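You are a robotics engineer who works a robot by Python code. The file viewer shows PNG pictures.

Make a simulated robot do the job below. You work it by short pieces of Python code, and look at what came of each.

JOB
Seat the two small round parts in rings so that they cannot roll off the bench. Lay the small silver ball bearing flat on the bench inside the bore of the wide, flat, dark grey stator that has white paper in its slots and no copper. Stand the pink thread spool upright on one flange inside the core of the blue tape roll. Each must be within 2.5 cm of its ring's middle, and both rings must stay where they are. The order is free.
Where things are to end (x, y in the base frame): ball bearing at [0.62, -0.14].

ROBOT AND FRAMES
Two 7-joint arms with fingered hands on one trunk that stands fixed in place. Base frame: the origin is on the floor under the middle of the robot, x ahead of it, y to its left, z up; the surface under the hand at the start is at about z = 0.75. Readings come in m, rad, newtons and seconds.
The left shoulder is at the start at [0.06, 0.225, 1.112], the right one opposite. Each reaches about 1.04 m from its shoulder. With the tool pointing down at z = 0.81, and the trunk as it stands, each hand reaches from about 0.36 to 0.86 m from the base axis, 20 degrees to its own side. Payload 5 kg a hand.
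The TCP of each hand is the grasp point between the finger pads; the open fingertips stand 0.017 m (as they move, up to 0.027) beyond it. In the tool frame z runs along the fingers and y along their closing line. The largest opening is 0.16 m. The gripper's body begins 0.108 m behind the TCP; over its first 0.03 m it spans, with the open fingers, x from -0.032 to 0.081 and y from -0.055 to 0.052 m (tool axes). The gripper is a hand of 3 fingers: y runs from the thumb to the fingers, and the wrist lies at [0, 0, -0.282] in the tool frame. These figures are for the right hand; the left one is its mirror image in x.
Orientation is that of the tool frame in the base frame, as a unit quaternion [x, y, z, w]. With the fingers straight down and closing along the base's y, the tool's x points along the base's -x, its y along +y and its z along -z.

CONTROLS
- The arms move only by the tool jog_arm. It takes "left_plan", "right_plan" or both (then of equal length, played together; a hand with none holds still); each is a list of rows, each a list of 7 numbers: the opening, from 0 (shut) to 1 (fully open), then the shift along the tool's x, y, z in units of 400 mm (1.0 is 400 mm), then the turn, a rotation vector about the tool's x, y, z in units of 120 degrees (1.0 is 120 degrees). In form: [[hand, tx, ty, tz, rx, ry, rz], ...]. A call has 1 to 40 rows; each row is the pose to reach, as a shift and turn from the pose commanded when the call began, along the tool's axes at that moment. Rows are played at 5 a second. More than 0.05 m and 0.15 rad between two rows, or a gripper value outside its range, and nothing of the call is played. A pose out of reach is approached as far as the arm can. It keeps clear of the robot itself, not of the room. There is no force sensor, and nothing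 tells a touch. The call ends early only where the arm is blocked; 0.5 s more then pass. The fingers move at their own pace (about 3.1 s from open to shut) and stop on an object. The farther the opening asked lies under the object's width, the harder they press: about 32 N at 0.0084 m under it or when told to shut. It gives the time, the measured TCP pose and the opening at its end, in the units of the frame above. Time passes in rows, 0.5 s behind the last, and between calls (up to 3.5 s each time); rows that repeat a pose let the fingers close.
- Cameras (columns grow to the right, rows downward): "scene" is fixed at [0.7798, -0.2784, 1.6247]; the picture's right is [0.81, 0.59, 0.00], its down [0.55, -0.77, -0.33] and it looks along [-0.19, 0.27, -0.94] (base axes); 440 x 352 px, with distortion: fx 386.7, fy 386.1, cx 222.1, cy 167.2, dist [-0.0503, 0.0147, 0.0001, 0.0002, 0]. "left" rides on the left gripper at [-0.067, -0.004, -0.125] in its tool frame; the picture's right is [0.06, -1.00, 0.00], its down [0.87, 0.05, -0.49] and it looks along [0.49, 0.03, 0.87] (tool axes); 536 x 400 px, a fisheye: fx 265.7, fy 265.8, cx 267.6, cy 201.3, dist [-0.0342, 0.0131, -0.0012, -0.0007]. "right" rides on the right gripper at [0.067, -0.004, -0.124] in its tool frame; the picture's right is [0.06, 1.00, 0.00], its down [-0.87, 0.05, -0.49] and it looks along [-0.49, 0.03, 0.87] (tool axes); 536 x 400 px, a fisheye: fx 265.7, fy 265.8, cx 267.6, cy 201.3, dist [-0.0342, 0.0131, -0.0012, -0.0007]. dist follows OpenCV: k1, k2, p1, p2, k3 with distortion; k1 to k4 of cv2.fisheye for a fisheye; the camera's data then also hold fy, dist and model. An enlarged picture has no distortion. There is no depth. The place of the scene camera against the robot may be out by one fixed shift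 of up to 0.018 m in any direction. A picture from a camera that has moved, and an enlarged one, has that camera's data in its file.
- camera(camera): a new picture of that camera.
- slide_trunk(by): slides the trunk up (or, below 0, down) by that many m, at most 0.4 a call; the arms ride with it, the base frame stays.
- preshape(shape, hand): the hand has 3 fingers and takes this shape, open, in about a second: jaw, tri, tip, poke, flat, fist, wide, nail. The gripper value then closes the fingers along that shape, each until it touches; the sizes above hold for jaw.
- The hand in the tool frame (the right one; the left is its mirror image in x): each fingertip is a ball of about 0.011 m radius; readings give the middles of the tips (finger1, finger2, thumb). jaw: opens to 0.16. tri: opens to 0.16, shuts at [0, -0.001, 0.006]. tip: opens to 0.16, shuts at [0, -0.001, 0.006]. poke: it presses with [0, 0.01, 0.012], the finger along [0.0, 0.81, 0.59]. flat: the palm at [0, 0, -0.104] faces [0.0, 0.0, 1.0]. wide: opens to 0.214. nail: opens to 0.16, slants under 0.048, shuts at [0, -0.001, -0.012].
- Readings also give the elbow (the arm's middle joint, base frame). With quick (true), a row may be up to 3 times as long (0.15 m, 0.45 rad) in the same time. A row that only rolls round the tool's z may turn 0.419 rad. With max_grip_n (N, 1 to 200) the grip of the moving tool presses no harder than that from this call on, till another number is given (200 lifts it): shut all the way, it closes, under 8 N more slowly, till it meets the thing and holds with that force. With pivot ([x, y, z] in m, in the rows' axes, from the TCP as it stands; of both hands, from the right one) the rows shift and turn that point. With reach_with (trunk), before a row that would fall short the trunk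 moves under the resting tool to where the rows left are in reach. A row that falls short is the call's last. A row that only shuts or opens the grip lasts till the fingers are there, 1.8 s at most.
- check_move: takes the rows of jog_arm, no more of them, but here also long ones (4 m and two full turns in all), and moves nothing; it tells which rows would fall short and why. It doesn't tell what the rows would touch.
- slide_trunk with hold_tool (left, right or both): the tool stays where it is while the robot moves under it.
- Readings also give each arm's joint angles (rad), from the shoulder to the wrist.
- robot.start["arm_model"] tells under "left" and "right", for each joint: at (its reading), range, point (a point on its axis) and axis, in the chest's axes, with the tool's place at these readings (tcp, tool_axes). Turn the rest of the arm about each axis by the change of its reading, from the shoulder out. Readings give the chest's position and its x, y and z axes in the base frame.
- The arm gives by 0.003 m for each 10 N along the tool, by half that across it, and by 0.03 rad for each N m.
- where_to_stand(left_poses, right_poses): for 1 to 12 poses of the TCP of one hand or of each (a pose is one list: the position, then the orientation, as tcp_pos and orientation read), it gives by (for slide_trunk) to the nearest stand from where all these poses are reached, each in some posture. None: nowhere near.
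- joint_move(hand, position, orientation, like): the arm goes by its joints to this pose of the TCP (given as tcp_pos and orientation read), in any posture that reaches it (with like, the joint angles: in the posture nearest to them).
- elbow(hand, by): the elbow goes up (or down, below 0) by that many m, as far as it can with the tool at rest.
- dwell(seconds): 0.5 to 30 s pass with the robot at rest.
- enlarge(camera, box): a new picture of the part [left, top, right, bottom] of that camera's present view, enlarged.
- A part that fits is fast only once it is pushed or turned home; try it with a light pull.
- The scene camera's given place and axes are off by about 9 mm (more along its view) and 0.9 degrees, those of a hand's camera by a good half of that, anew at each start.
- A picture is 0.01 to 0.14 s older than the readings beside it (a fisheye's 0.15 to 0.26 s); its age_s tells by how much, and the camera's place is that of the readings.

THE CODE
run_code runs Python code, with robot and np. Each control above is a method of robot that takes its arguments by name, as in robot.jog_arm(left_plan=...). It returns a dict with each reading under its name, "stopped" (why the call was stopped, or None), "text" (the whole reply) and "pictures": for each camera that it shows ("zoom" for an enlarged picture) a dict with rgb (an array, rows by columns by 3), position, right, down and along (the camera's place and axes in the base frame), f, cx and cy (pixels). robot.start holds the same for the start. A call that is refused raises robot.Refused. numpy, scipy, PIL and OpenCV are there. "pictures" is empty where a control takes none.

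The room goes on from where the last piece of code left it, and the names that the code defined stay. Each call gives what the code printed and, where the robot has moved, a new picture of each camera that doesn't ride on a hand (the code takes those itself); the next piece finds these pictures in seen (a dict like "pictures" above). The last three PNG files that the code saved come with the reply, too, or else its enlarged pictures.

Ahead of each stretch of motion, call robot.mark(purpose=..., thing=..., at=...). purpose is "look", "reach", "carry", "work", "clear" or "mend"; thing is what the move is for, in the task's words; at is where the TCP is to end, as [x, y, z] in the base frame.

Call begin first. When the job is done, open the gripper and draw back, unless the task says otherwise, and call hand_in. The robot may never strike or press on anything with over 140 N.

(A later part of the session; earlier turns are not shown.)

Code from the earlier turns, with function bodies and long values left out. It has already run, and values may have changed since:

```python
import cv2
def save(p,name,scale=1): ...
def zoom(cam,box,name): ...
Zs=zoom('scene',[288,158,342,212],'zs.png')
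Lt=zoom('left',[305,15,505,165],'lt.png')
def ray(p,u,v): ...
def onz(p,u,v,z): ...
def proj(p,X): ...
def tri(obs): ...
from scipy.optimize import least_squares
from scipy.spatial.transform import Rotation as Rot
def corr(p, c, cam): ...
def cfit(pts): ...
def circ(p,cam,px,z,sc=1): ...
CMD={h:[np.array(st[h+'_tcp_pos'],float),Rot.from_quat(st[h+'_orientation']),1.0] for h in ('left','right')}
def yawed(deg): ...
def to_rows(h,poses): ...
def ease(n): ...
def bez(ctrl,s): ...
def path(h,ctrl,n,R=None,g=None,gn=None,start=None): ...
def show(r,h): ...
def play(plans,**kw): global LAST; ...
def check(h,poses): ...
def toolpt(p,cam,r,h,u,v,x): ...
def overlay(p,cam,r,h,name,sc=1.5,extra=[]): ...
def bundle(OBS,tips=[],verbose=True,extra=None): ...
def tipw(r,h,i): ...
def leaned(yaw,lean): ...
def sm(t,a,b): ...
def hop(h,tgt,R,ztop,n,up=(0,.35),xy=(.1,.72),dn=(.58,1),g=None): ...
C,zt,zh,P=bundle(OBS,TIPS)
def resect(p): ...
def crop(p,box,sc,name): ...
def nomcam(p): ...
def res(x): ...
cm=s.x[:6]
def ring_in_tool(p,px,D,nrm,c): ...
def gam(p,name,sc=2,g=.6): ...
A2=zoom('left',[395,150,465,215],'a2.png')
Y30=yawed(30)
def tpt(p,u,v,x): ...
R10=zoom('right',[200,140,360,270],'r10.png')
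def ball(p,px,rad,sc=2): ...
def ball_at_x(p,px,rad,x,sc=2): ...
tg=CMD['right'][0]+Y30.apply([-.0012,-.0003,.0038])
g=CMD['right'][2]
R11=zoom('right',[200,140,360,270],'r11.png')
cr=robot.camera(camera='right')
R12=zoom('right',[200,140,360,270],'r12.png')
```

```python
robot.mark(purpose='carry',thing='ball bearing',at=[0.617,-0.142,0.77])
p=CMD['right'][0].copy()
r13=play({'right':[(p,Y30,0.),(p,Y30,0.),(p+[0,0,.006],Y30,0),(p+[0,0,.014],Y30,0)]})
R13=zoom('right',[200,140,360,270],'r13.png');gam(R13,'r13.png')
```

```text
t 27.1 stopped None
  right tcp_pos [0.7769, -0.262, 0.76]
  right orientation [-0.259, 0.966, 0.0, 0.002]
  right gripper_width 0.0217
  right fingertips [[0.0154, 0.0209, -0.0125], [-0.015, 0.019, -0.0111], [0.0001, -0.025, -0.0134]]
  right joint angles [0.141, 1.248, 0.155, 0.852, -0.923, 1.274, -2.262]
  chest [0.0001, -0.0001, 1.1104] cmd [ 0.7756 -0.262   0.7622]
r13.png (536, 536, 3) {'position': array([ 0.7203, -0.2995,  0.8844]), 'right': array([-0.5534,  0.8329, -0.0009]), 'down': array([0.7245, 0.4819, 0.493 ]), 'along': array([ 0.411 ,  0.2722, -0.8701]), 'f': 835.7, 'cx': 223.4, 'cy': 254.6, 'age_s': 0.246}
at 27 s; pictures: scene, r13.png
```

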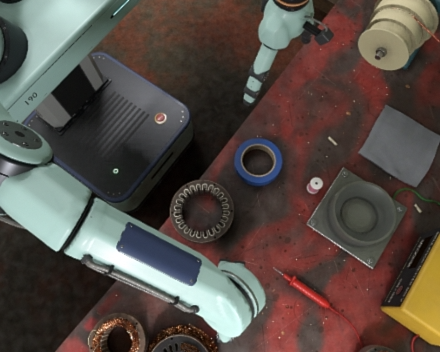

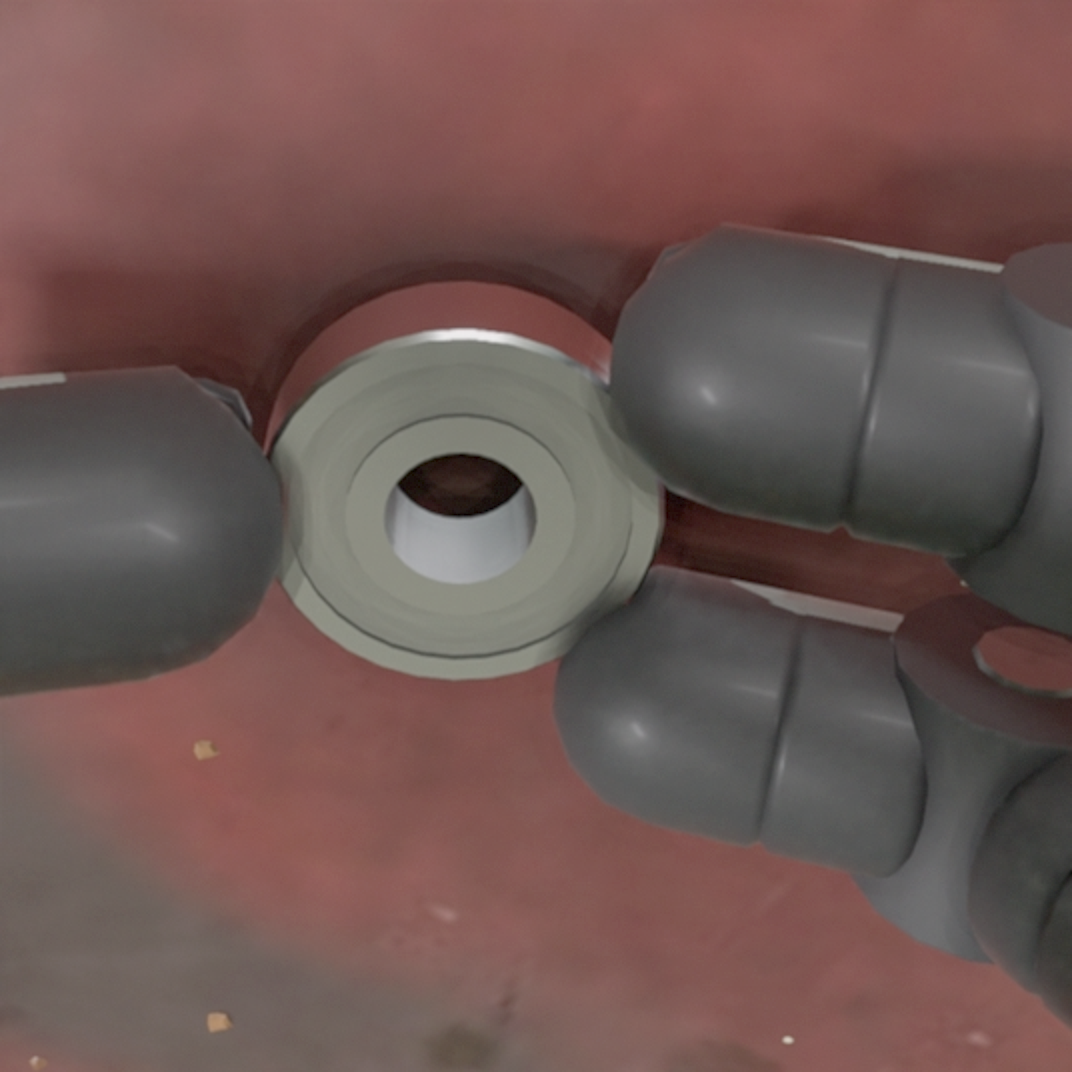

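```python
r14=robot.dwell(seconds=0.5);show(r14,'right')
R14=zoom('right',[200,140,360,270],'r14.png');gam(R14,'r14.png')
def shift(a,b,box):
    l,t,r_,bt=box;A=cv2.cvtColor(a['rgb'],cv2.COLOR_RGB2GRAY)[t:bt,l:r_].astype(np.float32);B=cv2.cvtColor(b['rgb'],cv2.COLOR_RGB2GRAY)[t:bt,l:r_].astype(np.float32)
    W=np.eye(2,3,dtype=np.float32);cc,W=cv2.findTransformECC(A,B,W,cv2.MOTION_AFFINE);c=np.array([(r_-l)/2,(bt-t)/2,1]);return (W@c-c[:2]).round(2),W[:,:2].round(4).tolist(),round(cc,3)
print(shift(R13,R14,(160,160,300,335)))
```

```text
t 27.6 stopped None
  right tcp_pos [0.7764, -0.262, 0.7603]
  right orientation [-0.259, 0.966, 0.0, 0.002]
  right gripper_width 0.0217
  right fingertips [[0.0154, 0.0209, -0.0125], [-0.015, 0.019, -0.0111], [0.0001, -0.025, -0.0134]]
  right joint angles [0.141, 1.246, 0.155, 0.855, -0.923, 1.272, -2.26]
  chest [-0.0, -0.0001, 1.1105] cmd [ 0.7756 -0.262   0.7622]
r14.png (536, 536, 3) {'position': array([ 0.7198, -0.2995,  0.8848]), 'right': array([-0.5532,  0.833 , -0.001 ]), 'down': array([0.7245, 0.4817, 0.493 ]), 'along': array([ 0.4112,  0.272 , -0.8701]), 'f': 835.7, 'cx': 223.4, 'cy': 254.6, 'age_s': 0.225}
(array([-0.02, -0.08]), [[1.0010000467300415, -0.004900000058114529], [0.004399999976158142, 0.9993000030517578]], 0.995)
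at 28 s; pictures: scene, r14.png
```

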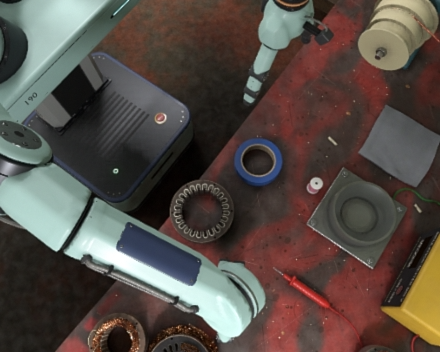

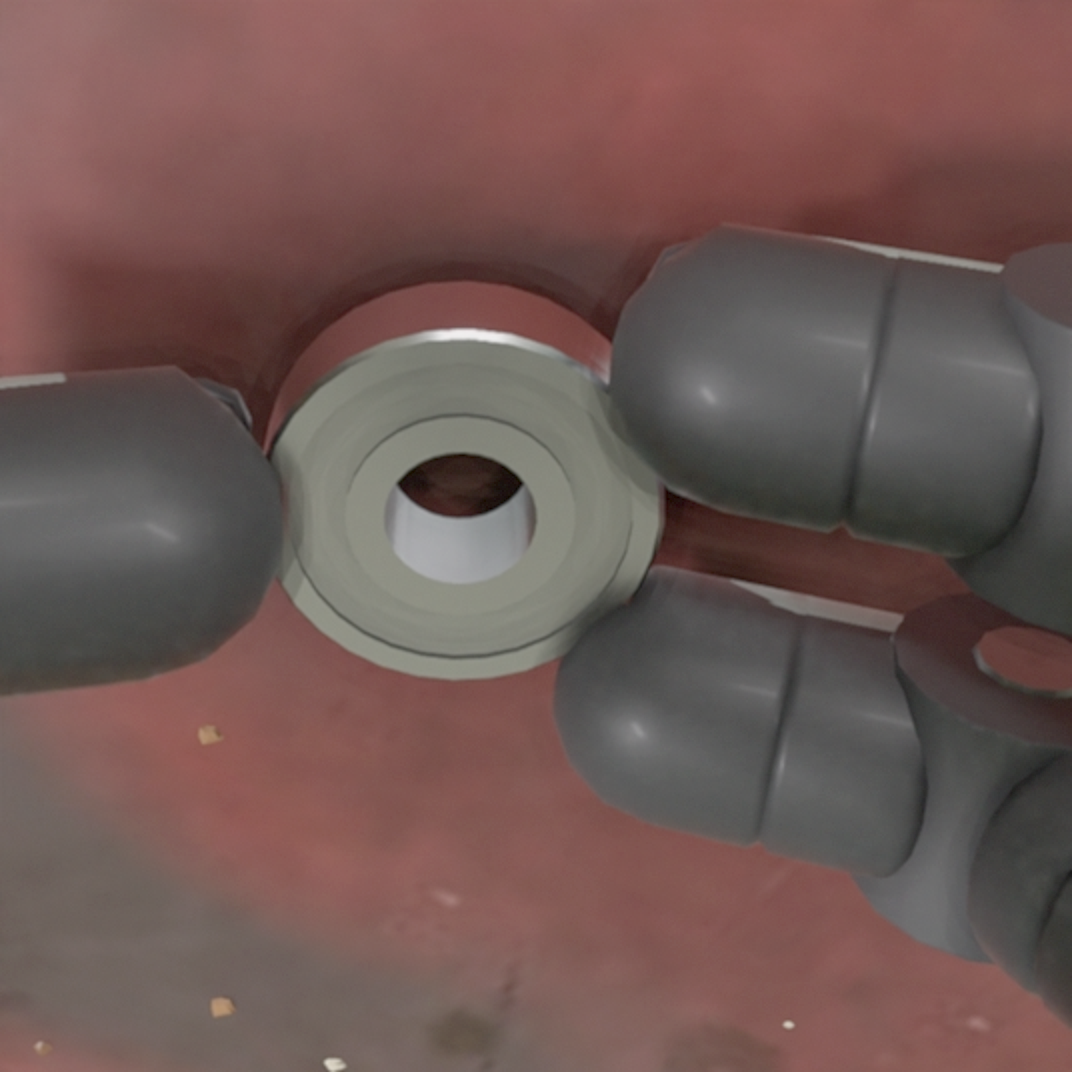

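```python
R14w=zoom('right',[70,100,470,330],'r14w.png');gam(R14w,'r14w.png')
R14f=robot.camera(camera='right')['pictures']['right'];gam(R14f,'r.png')
```

```text
r14w.png (536, 536, 3) {'position': array([ 0.7198, -0.2995,  0.8848]), 'right': array([-0.5532,  0.833 , -0.001 ]), 'down': array([0.7245, 0.4817, 0.493 ]), 'along': array([ 0.4112,  0.272 , -0.8701]), 'f': 245.8, 'cx': 262.4, 'cy': 245.9, 'age_s': 0.225}
at 28 s; pictures: r14w.png, r.png
```

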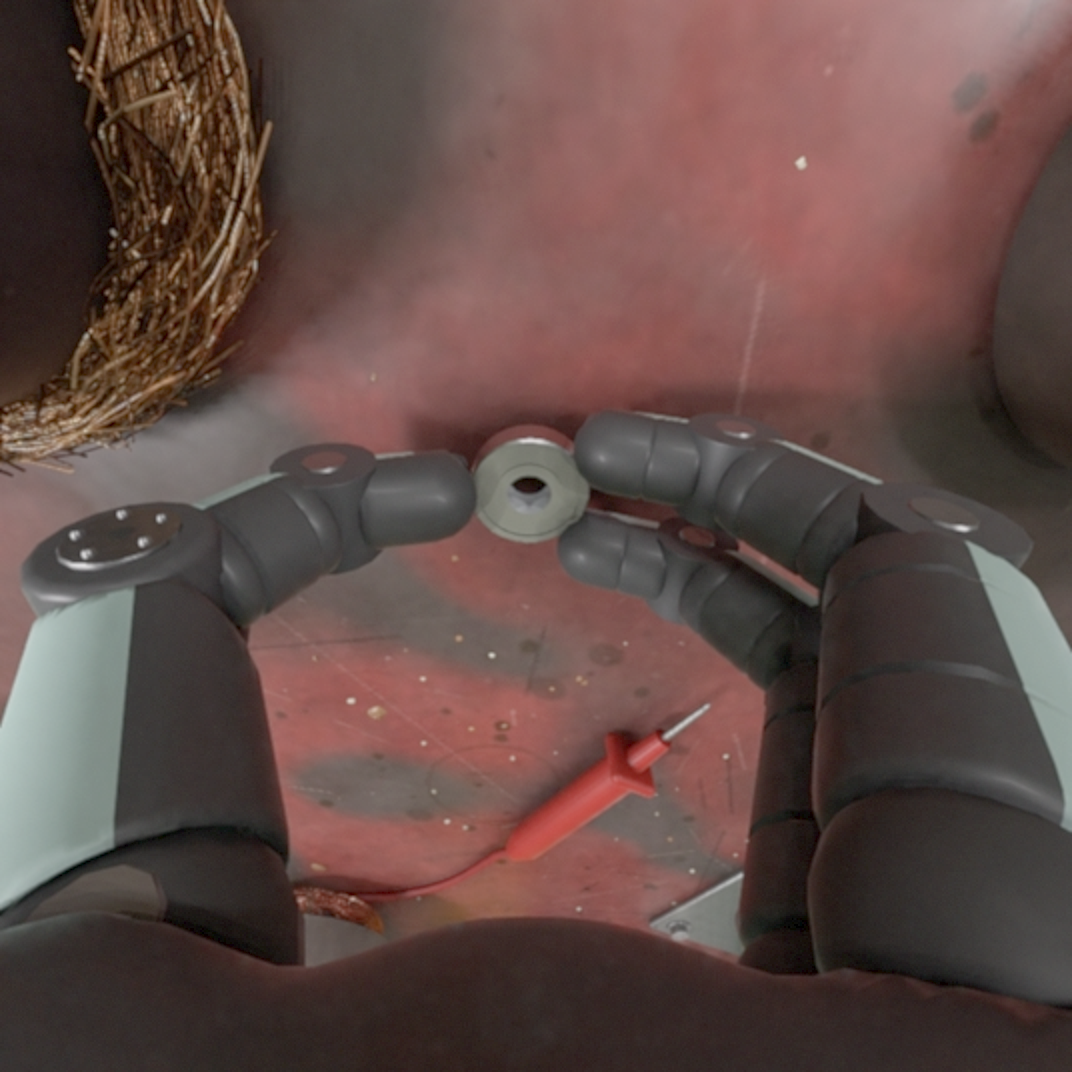

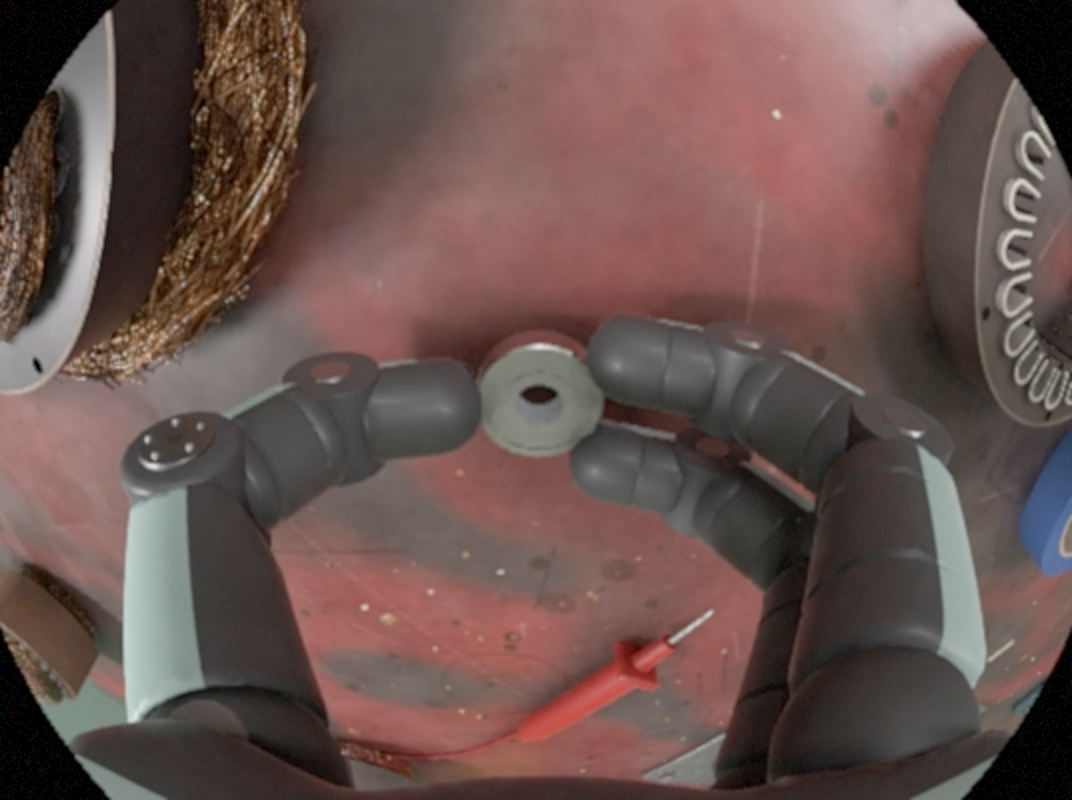

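```python
f1d=tpt(R14w,737/2,428/2,.026);f1p=tpt(R14w,945/2,511/2,.027);f2d=tpt(R14w,696/2,535/2,-.004)
thd=tpt(R14w,323/2,461/2,.0125);thp=tpt(R14w,119/2,534/2,.015)
print(f1d,f1p,f2d,thd,thp)
bc=ring_in_tool(R14,[(385/2,519/2),(461/2,453/2),(538/2,519/2),(461/2,583/2)],.012,[0,0,1],cm);print(bc)
def X(p,x): return np.r_[x,p[1:]]
caps=[(np.array([.015,.0215,-.0125]),X(f1d,.015),.0108),(X(f1d,.015),X(f1p,.015),.0112),
      (np.array([-.015,.020,-.012]),X(f2d,-.015),.0108),(X(f2d,-.015),X(f1p,-.015),.0112),
      (np.array([0,-.025,-.0135]),X(thd,0),.012),(X(thd,0),X(thp,0),.0125)]
pts=np.concatenate([a+(b-a)*np.linspace(0,1,25)[:,None] for a,b,_ in caps]);rad=np.concatenate([[r_]*25 for *_,r_ in caps])
Bc=np.array([0,.0012,-.005])
def lowest(tx,ty,dx,dy):
    Rm=Rot.from_euler('xy',[tx,ty],degrees=True);w=Rm.apply(pts-Bc);rr=np.hypot(w[:,0]+dx,w[:,1]+dy);up=-w[:,2]
    d=np.maximum(0,.045-rr);need=np.where(d<rad,.028+np.sqrt(np.maximum(0,rad**2-d**2)),rad)
    return (need-up).max()
out=[]
for tx in range(-40,41,4):
    best=min((lowest(tx,0,0,dy),dy) for dy in np.arange(-.02,.0201,.001))
    out.append((tx,round(best[0]-.005,4),round(best[1],3)))
print(out)
print([(round(dy,3),round(lowest(0,0,0,dy)-.005,4)) for dy in np.arange(-.008,.0081,.002)])
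```

```text
[ 0.026   0.0466 -0.0207] [ 0.027   0.0671 -0.0564] [-0.004   0.0444 -0.0199] [ 0.0125 -0.048  -0.0211] [ 0.015  -0.0688 -0.0567]
[-0.0004  0.0011 -0.0096]
[(-40, np.float64(0.0495), np.float64(0.02)), (-36, np.float64(0.0456), np.float64(0.02)), (-32, np.float64(0.0418), np.float64(0.02)), (-28, np.float64(0.0379), np.float64(0.02)), (-24, np.float64(0.034), np.float64(0.02)), (-20, np.float64(0.0299), np.float64(0.02)), (-16, np.float64(0.0257), np.float64(0.02)), (-12, np.float64(0.0217), np.float64(0.02)), (-8, np.float64(0.0214), np.float64(0.016)), (-4, np.float64(0.0214), np.float64(0.011)), (0, np.float64(0.0204), np.float64(0.002)), (4, np.float64(0.021), np.float64(-0.008)), (8, np.float64(0.0212), np.float64(-0.014)), (12, np.float64(0.0208), np.float64(-0.018)), (16, np.float64(0.0226), np.float64(-0.02)), (20, np.float64(0.0267), np.float64(-0.02)), (24, np.float64(0.0307), np.float64(-0.02)), (28, np.float64(0.0345), np.float64(-0.02)), (32, np.float64(0.0383), np.float64(-0.02)), (36, np.float64(0.042), np.float64(-0.02)), (40, np.float64(0.0457), np.float64(-0.02))]
[(np.float64(-0.008), np.float64(0.0236)), (np.float64(-0.006), np.float64(0.0229)), (np.float64(-0.004), np.float64(0.0222)), (np.float64(-0.002), np.float64(0.0216)), (np.float64(0.0), np.float64(0.0209)), (np.float64(0.002), np.float64(0.0204)), (np.float64(0.004), np.float64(0.0211)), (np.float64(0.006), np.float64(0.0217)), (np.float64(0.008), np.float64(0.0224))]
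at 28 s; pictures: none, as the robot has not moved
```

```python
robot.mark(purpose='carry',thing='ball bearing',at=[0.617,-0.141,0.772])
pl=path('right',[[.772,-.259,.81],[.64,-.158,.81],[.6165,-.1405,.793]],11)
print([p.round(3).tolist() for p,_,_ in pl])
txt=robot.check_move(right_plan=to_rows('right',pl))['text'];assert 'every row' in txt,txt
r15=play({'right':pl})
R15=zoom('right',[140,60,400,300],'r15.png');gam(R15,'r15.png')
```

```text
[[0.775, -0.261, 0.767], [0.768, -0.256, 0.778], [0.754, -0.246, 0.789], [0.735, -0.231, 0.796], [0.713, -0.214, 0.801], [0.69, -0.196, 0.803], [0.667, -0.179, 0.803], [0.647, -0.164, 0.802], [0.631, -0.151, 0.799], [0.62, -0.143, 0.795], [0.616, -0.14, 0.793]]
t 30.0 stopped None
  right tcp_pos [0.6163, -0.1401, 0.7932]
  right orientation [-0.258, 0.966, 0.001, -0.003]
  right gripper_width 0.0219
  right fingertips [[0.0154, 0.0209, -0.0125], [-0.015, 0.019, -0.0118], [0.0001, -0.025, -0.0134]]
  right joint angles [-0.028, 0.916, 0.131, 1.67, -0.93, 0.862, -1.637]
  chest [-0.0001, -0.0001, 1.1105] cmd [ 0.6165 -0.1405  0.793 ]
r15.png (536, 536, 3) {'position': array([ 0.5612, -0.1781,  0.917 ]), 'right': array([-0.5511,  0.8344,  0.0026]), 'down': array([0.7297, 0.4805, 0.4865]), 'along': array([ 0.4046,  0.2701, -0.8736]), 'f': 439.1, 'cx': 261.7, 'cy': 318.7, 'age_s': 0.243}
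at 30 s; pictures: scene, r15.png
```

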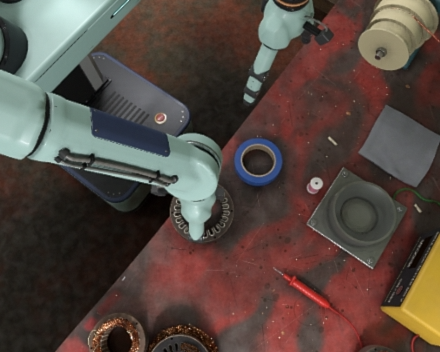

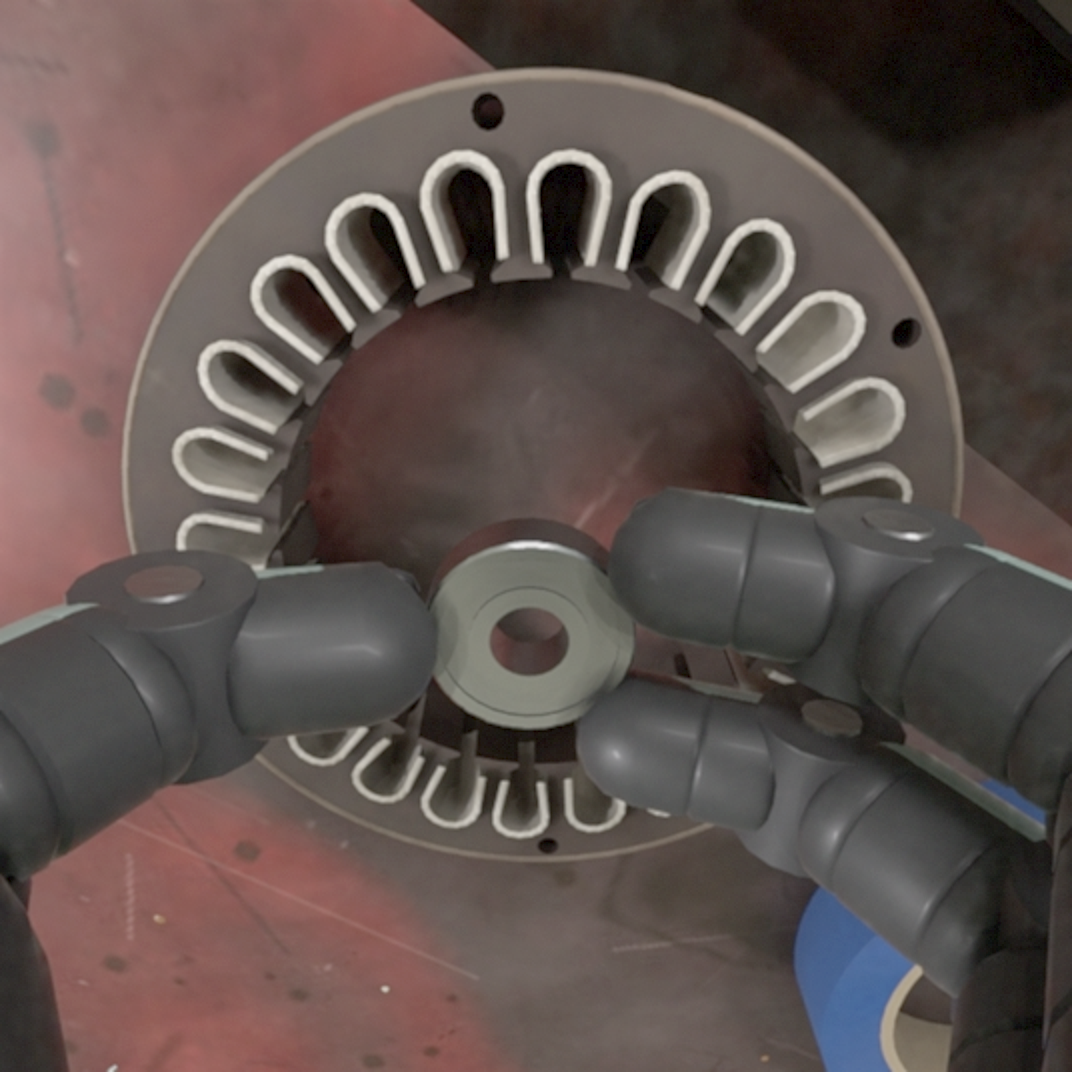

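```python
nrm=Rot.from_quat(r15['right_orientation']).inv().apply([0,0,1])
sc_=ring_in_tool(R15,[(488/2,110/2),(905/2,333/2),(547/2,846/2)],.1349,nrm,cm);print('holes',sc_)
print('outer',ring_in_tool(R15,[(122/2,470/2),(550/2,68/2),(964/2,460/2),(540/2,861/2),(250/2,185/2),(850/2,190/2)],.1437,nrm,cm))
print('bearing',ring_in_tool(R15,[(489/2,641/2),(529/2,607/2),(569/2,641/2),(529/2,675/2)],.012,[0,0,1],cm))
print('world',Rot.from_quat(r15['right_orientation']).apply(sc_)+r15['right_tcp_pos'])
```

```text
holes [0.0025 0.003  0.0168]
outer [0.0026 0.0034 0.0168]
bearing [-0.0006  0.0008 -0.0089]
world [ 0.61253113 -0.13873954  0.77642398]
at 30 s; pictures: none, as the robot has not moved
```

```python
tg=CMD['right'][0]+Y30.apply([.0005,.001,0]);tg[2]=.7725
r16=play({'right':path('right',[tg],5)})
R16=zoom('right',[110,60,430,320],'r16.png');gam(R16,'r16.png')
```

```text
t 31.3 stopped None
  right tcp_pos [0.6156, -0.1401, 0.7732]
  right orientation [-0.258, 0.966, 0.0, -0.003]
  right gripper_width 0.0219
  right fingertips [[0.0154, 0.0209, -0.0125], [-0.015, 0.019, -0.0118], [0.0001, -0.025, -0.0134]]
  right joint angles [-0.026, 0.949, 0.119, 1.665, -0.939, 0.826, -1.611]
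  chest [-0.0003, 0.0, 1.1106] cmd [ 0.6156 -0.1399  0.7725]
r16.png (536, 536, 3) {'position': array([ 0.5608, -0.1769,  0.8984]), 'right': array([-5.525e-01,  8.335e-01,  4.000e-04]), 'down': array([0.7278, 0.4821, 0.4876]), 'along': array([ 0.4062,  0.2697, -0.873 ]), 'f': 335.1, 'cx': 262.3, 'cy': 291.0, 'age_s': 0.249}
at 31 s; pictures: scene, r16.png
```

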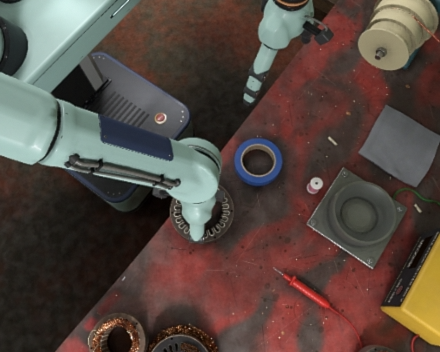

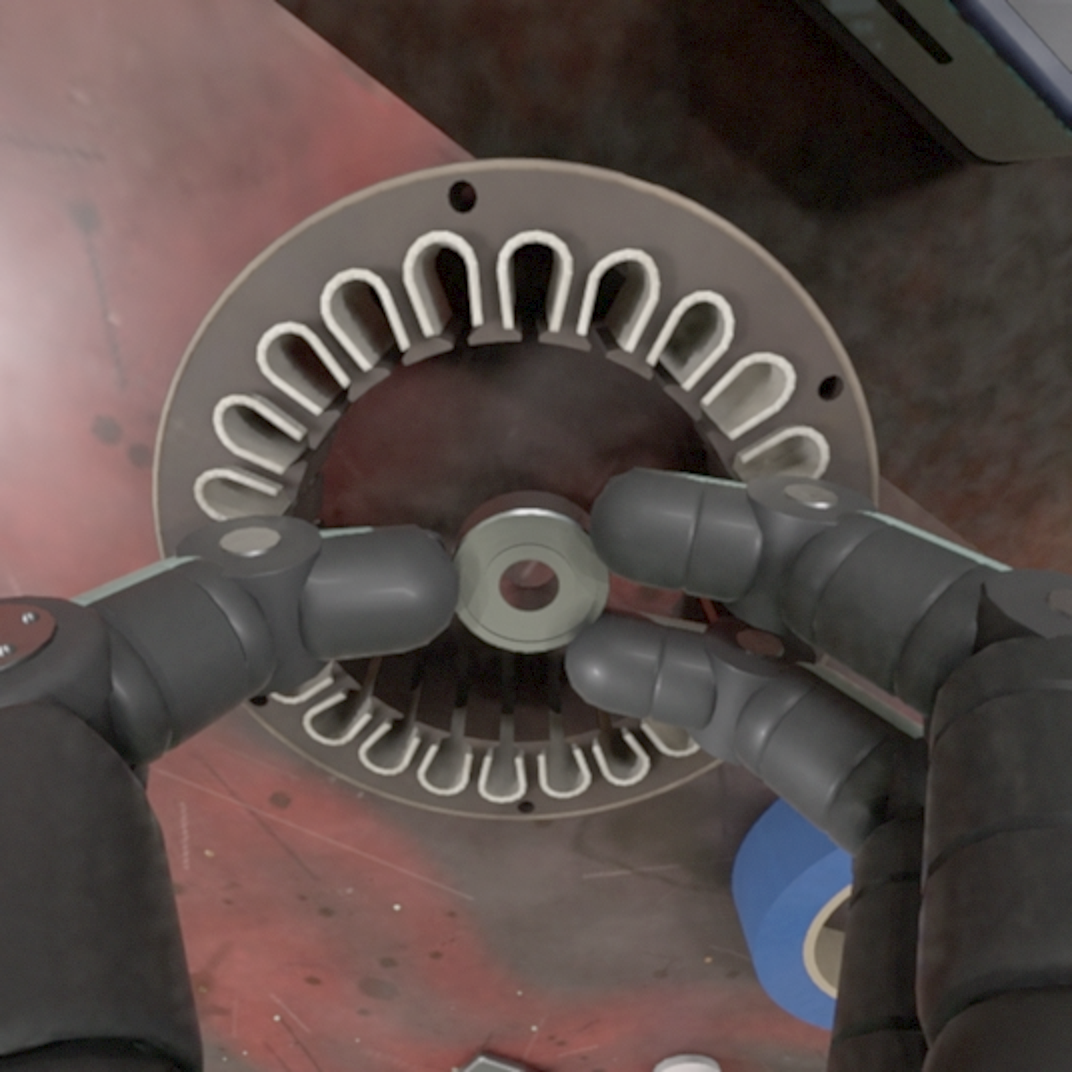

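```python
nrm=Rot.from_quat(r16['right_orientation']).inv().apply([0,0,1])
sc_=ring_in_tool(R16,[(462/2,196/2),(831/2,387/2),(526/2,807/2),(259/2,701/2)],.1349,nrm,cm);print('holes',sc_)
print('outer',ring_in_tool(R16,[(153/2,490/2),(520/2,158/2),(879/2,485/2),(520/2,819/2)],.1437,nrm,cm))
w=pts-sc_;rr=np.hypot(w[:,0],w[:,1]);d=np.maximum(0,.045-rr)
gap=np.where(d<rad,-w[:,2]-np.sqrt(np.maximum(0,rad**2-d**2)),1);print([gap[i*25:(i+1)*25].min().round(4) for i in range(6)])
```

```text
holes [-0.0005 -0.0017 -0.0042]
outer [-0.0004 -0.0015 -0.0042]
[np.float64(0.0031), np.float64(0.0053), np.float64(0.0031), np.float64(0.0045), np.float64(0.0038), np.float64(0.0044)]
at 31 s; pictures: none, as the robot has not moved
```

```python
robot.mark(purpose='clear',thing='ball bearing',at=[0.616,-0.14,0.772])
tg=CMD['right'][0]+[0,0,-.0007]
r17=play({'right':[(tg,Y30,.21),(tg,Y30,.21),(tg,Y30,.21)]})
R17=zoom('right',[160,80,380,290],'r17.png');gam(R17,'r17.png')
```

```text
t 33.4 stopped None
  right tcp_pos [0.6158, -0.1397, 0.7728]
  right orientation [-0.259, 0.966, 0.004, -0.003]
  right gripper_width 0.0332
  right fingertips [[0.0146, 0.0253, -0.0111], [-0.0147, 0.0251, -0.0131], [-0.0001, -0.0288, -0.0138]]
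  right joint angles [-0.019, 0.951, 0.124, 1.662, -0.934, 0.827, -1.62]
  chest [-0.0003, -0.0001, 1.1105] cmd [ 0.6156 -0.1399  0.7718]
r17.png (536, 536, 3) {'position': array([ 0.561 , -0.1778,  0.8978]), 'right': array([-0.5522,  0.8337,  0.0062]), 'down': array([0.729 , 0.4791, 0.489 ]), 'along': array([ 0.4046,  0.2746, -0.8723]), 'f': 554.8, 'cx': 261.1, 'cy': 312.1, 'age_s': 0.226}
at 33 s; pictures: scene, r17.png
```

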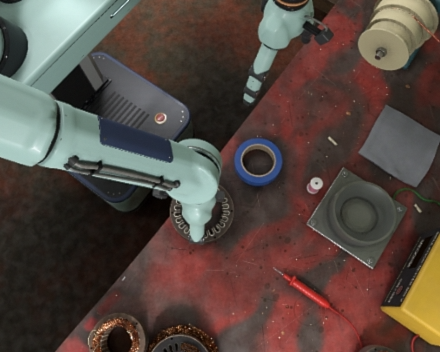

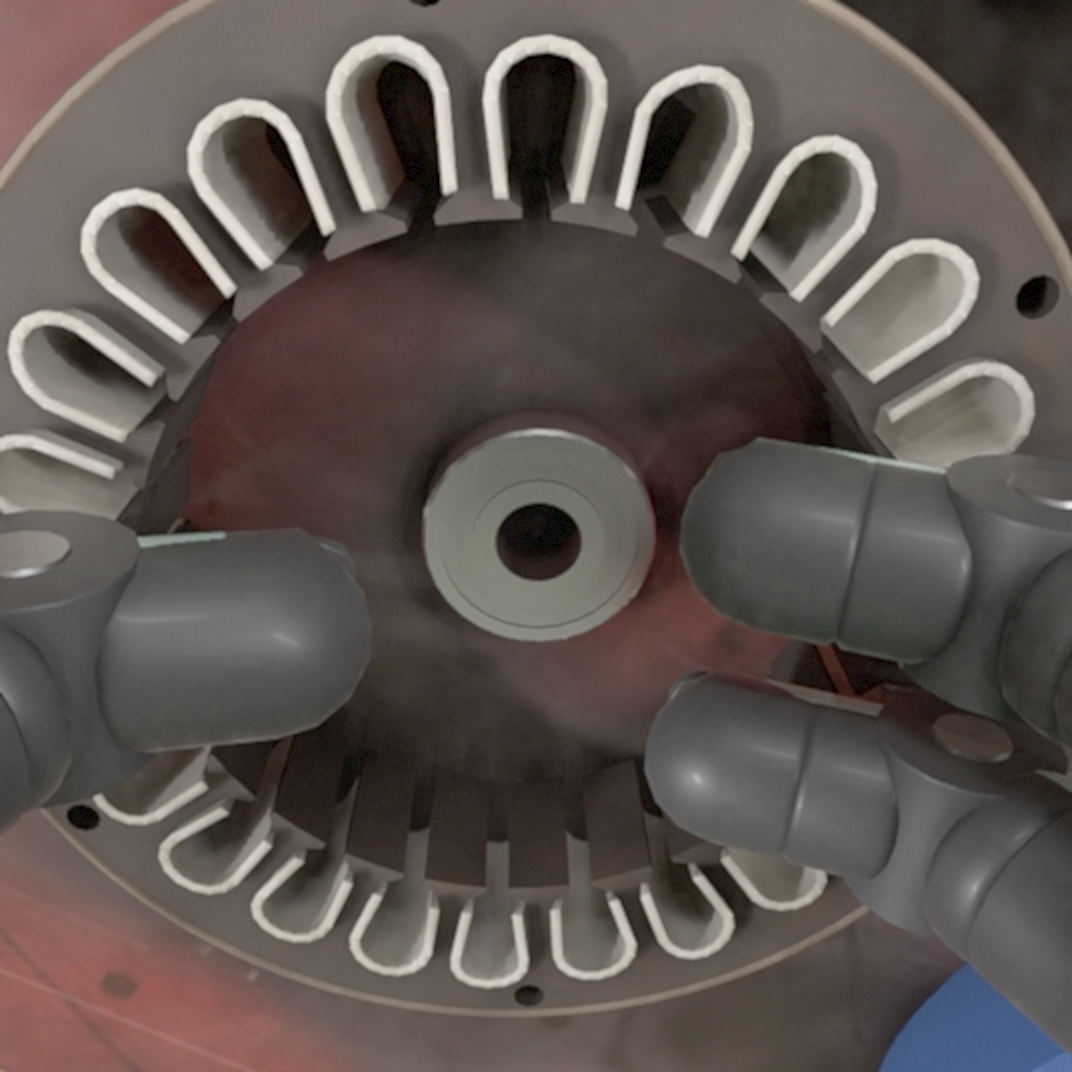

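```python
print('bearing',circ(R17,'r',[(422,530),(540,428),(656,532),(540,641)],.7595,2))
YL=leaned(0,-2.5);print(YL.apply([0,0,1]))
n=15
pr=path('right',[[.6156,-.14,.90],[.57,-.33,.96]],n)
pr=[(p,R,.21+.79*np.clip((i-3)/9,0,1)) for i,(p,R,g) in enumerate(pr)]
pl=path('left',[[.785,.06,.94],[.794,.0575,.845]],n-1,R=YL,g=.29,gn=11);pl.append(pl[-1])
txt=robot.check_move(left_plan=to_rows('left',pl),right_plan=to_rows('right',pr))['text'];print(txt);assert 'every row' in txt
robot.mark(purpose='reach',thing='pink thread spool',at=[0.794,0.057,0.791])
r18=play({'left':pl,'right':pr},max_grip_n=200)
L18=zoom('left',[170,60,380,270],'l18.png');gam(L18,'l18.png',g=.8)
```

```text
bearing (array([ 0.6151, -0.1387]), np.float64(0.0325), 1e-05)
[ 0.04361939  0.         -0.99904822]
every row is in reach
left fingertips at the last pose, as now bent (base frame): [[0.81, 0.149, 0.84], [0.78, 0.149, 0.839], [0.794, -0.034, 0.841]]
right fingertips at the last pose, as now bent (base frame): [[0.545, -0.316, 0.972], [0.571, -0.301, 0.973], [0.585, -0.355, 0.974]]
t 36.9 stopped None
  left tcp_pos [0.7938, 0.058, 0.8458]
  left orientation [-0.001, 1.0, 0.0, 0.022]
  left gripper_width 0.0452
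  left fingertips [[-0.015, 0.0324, 0.0075], [0.0153, 0.0334, 0.0074], [-0.0003, -0.0348, 0.0048]]
  left joint angles [-0.258, 1.328, -0.119, 0.646, -0.665, 1.442, 1.47]
  chest [-0.0, -0.0003, 1.1105] cmd [0.794  0.0575 0.845 ]
t 36.9 stopped None
  right tcp_pos [0.5706, -0.3287, 0.9569]
  right orientation [-0.258, 0.966, 0.002, -0.001]
  right gripper_width 0.1083
  right fingertips [[0.0149, 0.0675, 0.0081], [-0.0139, 0.0677, 0.0058], [-0.0003, -0.0703, 0.0042]]
  right joint angles [0.237, 0.461, 0.171, 1.775, -0.831, 1.117, -2.161]
  chest [-0.0, -0.0003, 1.1105] cmd [ 0.57 -0.33  0.96]
l18.png (536, 536, 3) {'position': array([0.8545, 0.0517, 0.973 ]), 'right': array([-0.0609, -0.9981, -0.0026]), 'down': array([-0.8896,  0.0532,  0.4536]), 'along': array([-0.4526,  0.0299, -0.8912]), 'f': 565.1, 'cx': 246.1, 'cy': 369.3, 'age_s': 0.173}
at 37 s; pictures: scene, l18.png
```

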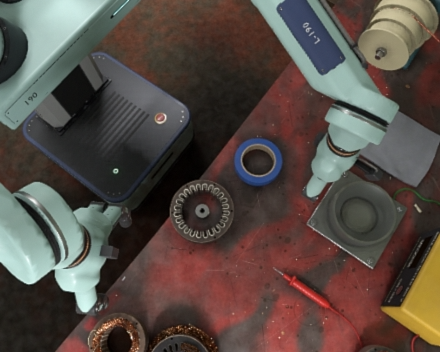

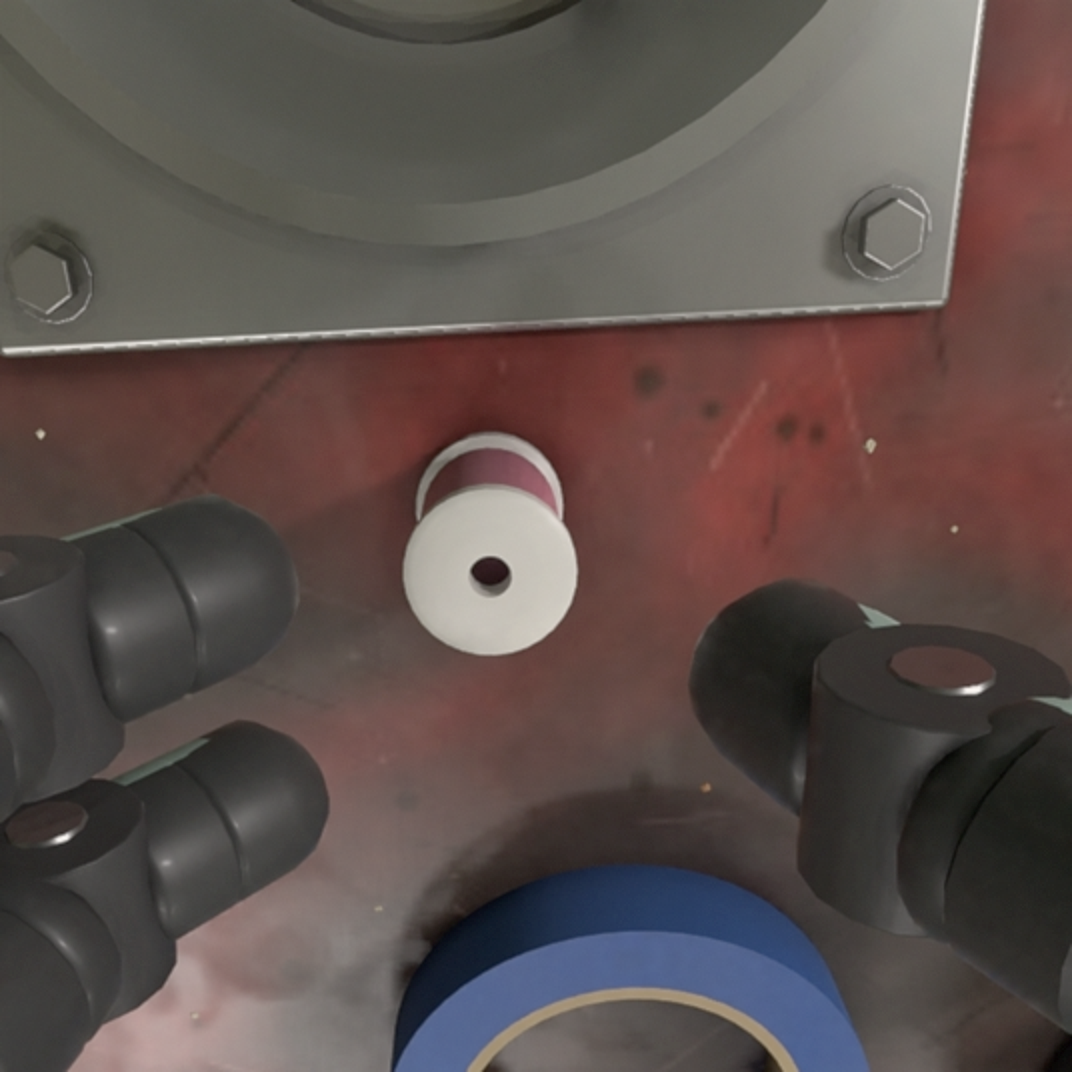

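```python
def nomcamL(p):
    q=dict(p);q['position']=np.array([-.067,-.004,-.1245])
    q['right']=np.array([.0612,-.9982,0]);q['down']=np.array([.8703,.0532,-.4896]);q['along']=np.array([.4886,.0304,.8719]);return q
silL=[]
for i,ptsl in ((0,[(215,496),(262,513),(290,550),(298,590),(285,632),(255,660)]),(1,[(245,720),(295,738),(322,772),(329,803),(317,840),(290,868)]),(2,[(790,580),(745,596),(705,632),(690,680),(703,725),(730,757)])):
    for u,v in ptsl: silL.append((L18,'m',i,u/2-.5,v/2-.5))
for u,v in [(133,560),(160,487),(215,436),(290,393),(370,372),(133,620)]: silL.append((A2,'o',2,u/2-.5,v/2-.5))
def resL(x):
    c=x[:6];T={'o':np.array([[-.015,.0908,.006],[.015,.0908,.006],[0,-.092,.005]]),'m':np.array([[-.015,x[6],.006],[.015,x[6],.006],[0,-x[7],.0047]])};r=[]
    for p_,k,i,u,v in silL:
        o,d=ray(corr(nomcamL(p_),c,'l'),u,v);w=T[k][i]-o
        r.append((np.linalg.norm(w-d*(w@d))-(.0119 if i==2 else .0104))/.0004)
    return np.r_[r,(c[:3]-C['l'][:3])/.002,(c[3:]-C['l'][3:])/.004,(x[6]-.0340)/.0006,(x[7]-.0348)/.0006]
s=least_squares(resL,np.r_[np.zeros(6),.0334,.0346],x_scale=.001);print(s.x.round(4),s.cost,np.abs(s.fun).max(),C['l'].round(4));cl=s.x[:6]
def ringL(p,px,D,r,c=None,sc=2):
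    nrm=Rot.from_quat(r['left_orientation']).inv().apply([0,0,1])
    q=corr(nomcamL(p),cl if c is None else c,'l');rays=[ray(q,u/sc-.5,v/sc-.5) for u,v in px]
    def rs(X): return [np.linalg.norm(o+d*((X-o)@nrm)/(d@nrm)-X)-D/2 for o,d in rays]
    X=least_squares(rs,[0,0,.01],x_scale=.001).x
    return X.round(4),(Rot.from_quat(r['left_orientation']).apply(X)+r['left_tcp_pos']).round(4)
top=[(403,572),(490,489),(577,570),(491,656)]
for D in (.028,.0283): print(D,ringL(L18,top,D,r18),ringL(L18,top,D,r18,C['l']))
for c in (cl,C['l']):
    q=corr(L18,c,'l');print('tri',tri([(q,490.5/2,576/2),(corr(Zs,C['s'],'s'),230,162)]),tri([(q,490.5/2,576/2),(corr(Lt,c,'l'),77,201)]))
    print('top',cfit([onz(q,u/2,v/2,.794) for u,v in top]),'bottom',cfit([onz(q,u/2,v/2,.7535) for u,v in [(416,505),(435,456),(490,432),(545,456),(564,505)]]),'thread',cfit([onz(q,u/2,v/2,.7535) for u,v in [(424,505),(445,465),(490,448),(535,465),(556,505)]]))
    print('tape',cfit([onz(q,u/2,v/2,.775) for u,v in [(640,931),(480,975),(410,1050),(780,968),(860,1060)]]))
Ls=zoom('left',[235,125,305,200],'ls.png');gam(Ls,'ls.png',g=.9)
```

```text
[-0.002   0.0006  0.0062 -0.0046  0.0066 -0.0113  0.0342  0.0351] 3.7793303647658343 1.295294827411846 [-0.0023 -0.0001  0.0036 -0.0047  0.0054 -0.0066]
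0.028 (array([-0.0533, -0.0112, -0.1198]), array([0.8418, 0.0469, 0.9679])) (array([-0.0552, -0.011 , -0.1218]), array([0.8436, 0.0471, 0.9699]))
0.0283 (array([-0.0531, -0.0112, -0.1199]), array([0.8416, 0.0469, 0.9679])) (array([-0.055 , -0.0111, -0.1218]), array([0.8434, 0.047 , 0.9699]))
tri (array([0.7934, 0.057 , 0.799 ]), [0.0004, 0.0004]) (array([0.792 , 0.0586, 0.794 ]), [0.0014, 0.0014])
top (array([0.7915, 0.0574]), np.float64(0.0281), 3e-05) bottom (array([0.7914, 0.0576]), np.float64(0.0285), 1e-05) thread (array([0.7898, 0.0576]), np.float64(0.0257), 1e-05)
tape (array([0.6509, 0.0325]), np.float64(0.1089), 0.00023)
tri (array([0.7937, 0.0576, 0.797 ]), [0.0001, 0.0001]) (array([0.7935, 0.0584, 0.796 ]), [0.0008, 0.0008])
top (array([0.7926, 0.0578]), np.float64(0.0284), 3e-05) bottom (array([0.7926, 0.0579]), np.float64(0.0288), 1e-05) thread (array([0.791, 0.058]), np.float64(0.026), 1e-05)
tape (array([0.6504, 0.0332]), np.float64(0.11), 0.00024)
ls.png (536, 536, 3) {'position': array([0.8545, 0.0517, 0.9732]), 'right': array([-0.0609, -0.9982, -0.0026]), 'down': array([-0.8897,  0.0532,  0.4534]), 'along': array([-0.4524,  0.0299, -0.8913]), 'f': 1828.6, 'cx': 250.4, 'cy': 545.0, 'age_s': 0.182}
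at 38 s; pictures: ls.png
```

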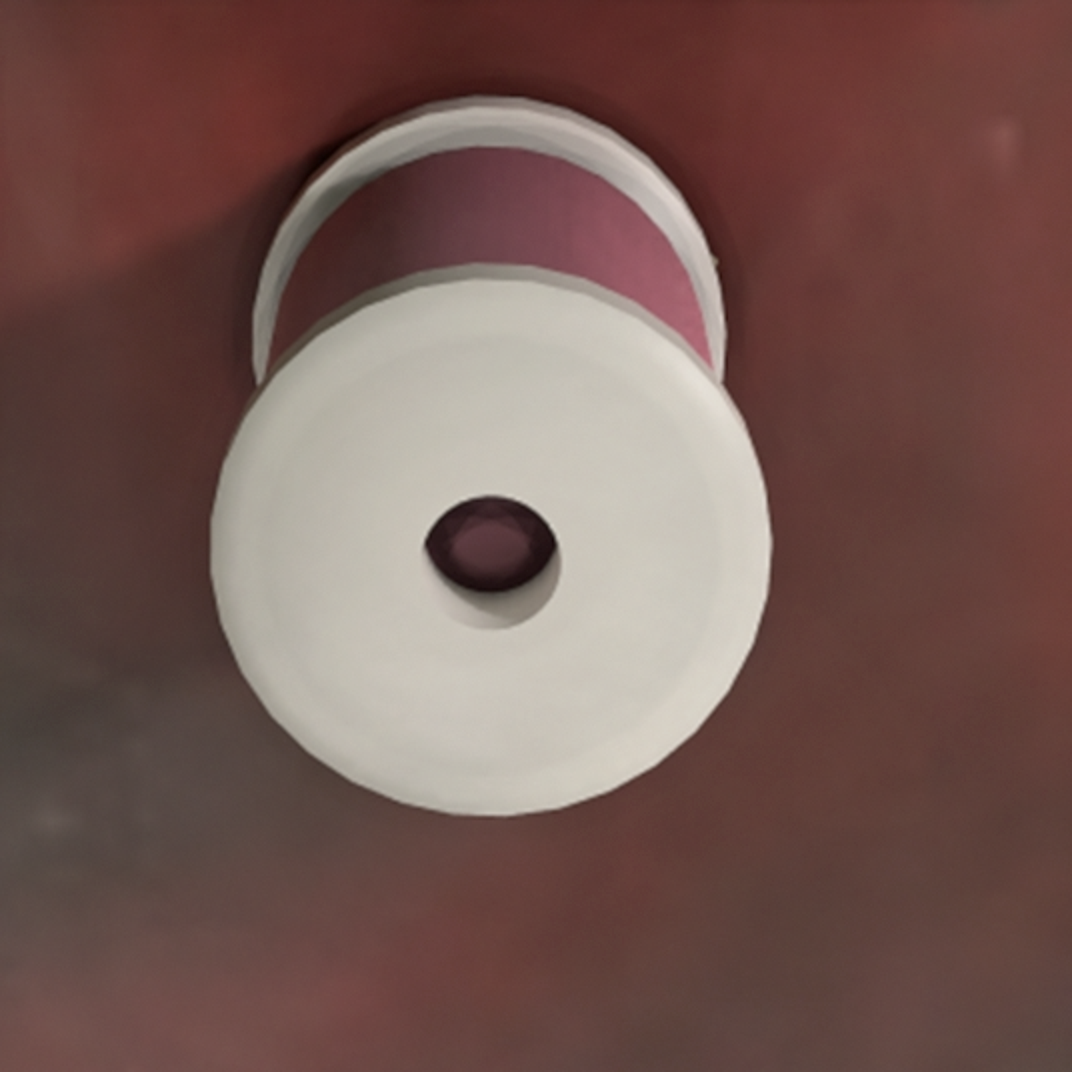

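```python
tg=np.array([.7922,.0543,.7912])
pl=path('left',[[tg[0],tg[1],.83],tg],6,g=.25)
txt=robot.check_move(left_plan=to_rows('left',pl))['text'];assert 'every row' in txt,txt
r19=play({'left':pl})
L19=zoom('left',[190,110,350,270],'l19.png');gam(L19,'l19.png',g=.8)
```

```text
t 39.2 stopped None
  left tcp_pos [0.7932, 0.0526, 0.7929]
  left orientation [-0.001, 1.0, 0.0, 0.022]
  left gripper_width 0.0397
  left fingertips [[-0.0149, 0.0313, 0.0058], [0.0149, 0.0298, 0.0065], [0.0009, -0.0334, 0.0051]]
  left joint angles [-0.237, 1.4, -0.117, 0.639, -0.642, 1.354, 1.51]
  chest [-0.0, -0.0002, 1.1105] cmd [0.7922 0.0543 0.7912]
l19.png (536, 536, 3) {'position': array([0.8524, 0.05  , 0.9189]), 'right': array([-0.0597, -0.9982, -0.0045]), 'down': array([-0.8898,  0.0512,  0.4535]), 'along': array([-0.4525,  0.0311, -0.8912]), 'f': 820.3, 'cx': 259.2, 'cy': 308.1, 'age_s': 0.173}
at 39 s; pictures: scene, l19.png
```

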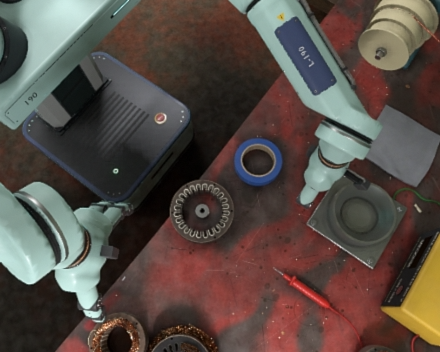

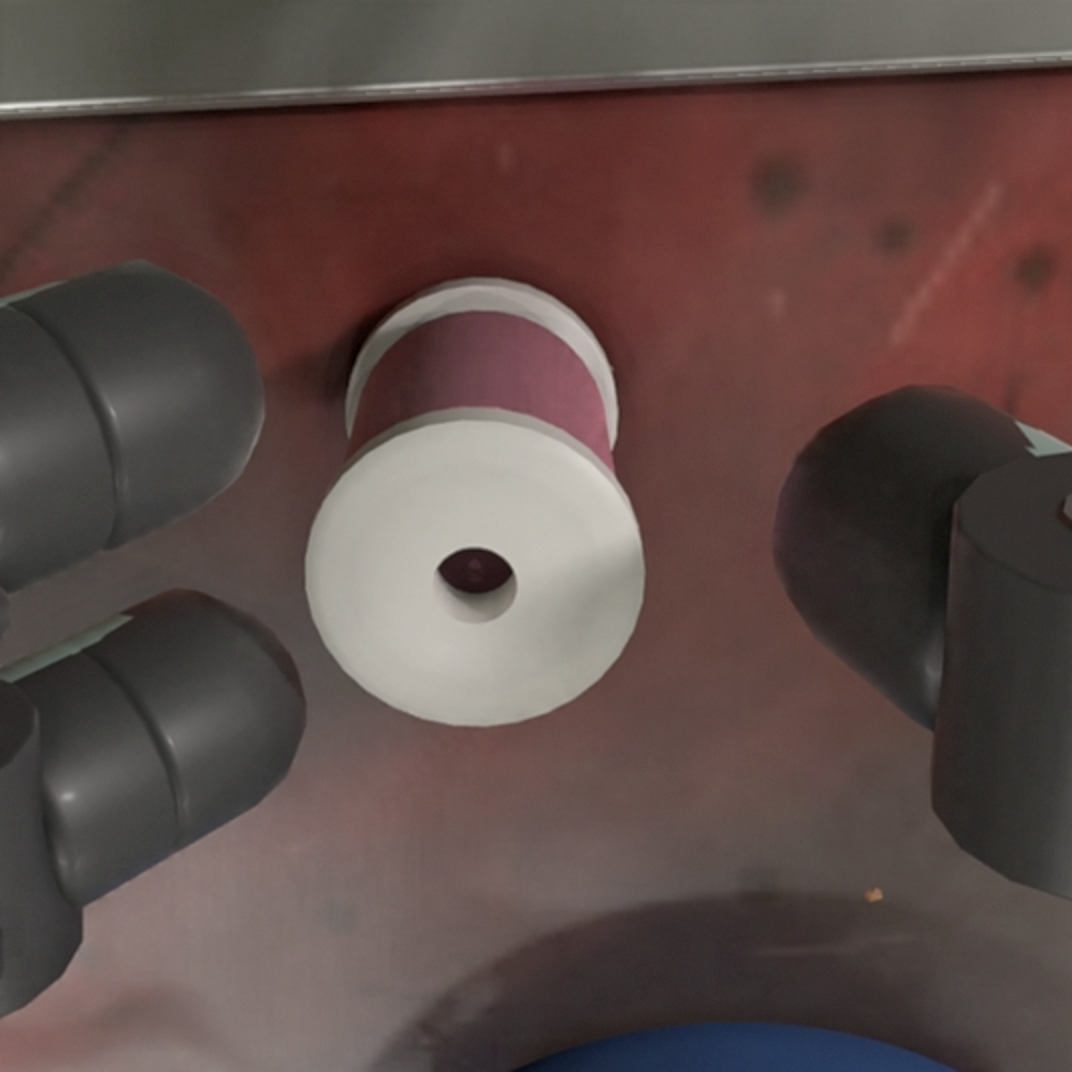

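```python
def ringL(p,px,D,r,c=None,sc=2):
    nrm=Rot.from_quat(r['left_orientation']).inv().apply([0,0,1])
    q=corr(nomcamL(p),cl if c is None else c,'l');rays=[ray(q,u/sc-.5,v/sc-.5) for u,v in px]
    def at(z):
        w=np.array([o+d*(-z-o@nrm)/(d@nrm) for o,d in rays]);m=w.mean(0)
        s=least_squares(lambda X:np.r_[np.linalg.norm(w-X[:3],axis=1)-X[3],(X[:3]-m)@nrm],np.r_[m,D/2],x_scale=.001).x;return s
    a,b=at(0),at(.05);z=.05*(D/2-a[3])/(b[3]-a[3]);X=at(z)[:3]
    return X.round(4),(Rot.from_quat(r['left_orientation']).apply(X)+r['left_tcp_pos']).round(4)
top19=[(305,566),(478,420),(645,570),(476,726),(350,680),(600,680)]
print('top',ringL(L19,top19,.028,r19))
print('bottom',ringL(L19,[(345,410),(380,322),(482,277),(585,325),(619,410)],.028,r19))
print('top18',ringL(L18,top,.028,r18))
```

```text
top (array([ 0.0001,  0.005 , -0.0007]), array([0.7931, 0.0576, 0.7936]))
bottom (array([0.0009, 0.0051, 0.0372]), array([0.7939, 0.0577, 0.7557]))
top18 (array([0.003 , 0.0019, 0.0517]), array([0.7931, 0.0599, 0.794 ]))
at 39 s; pictures: none, as the robot has not moved
```

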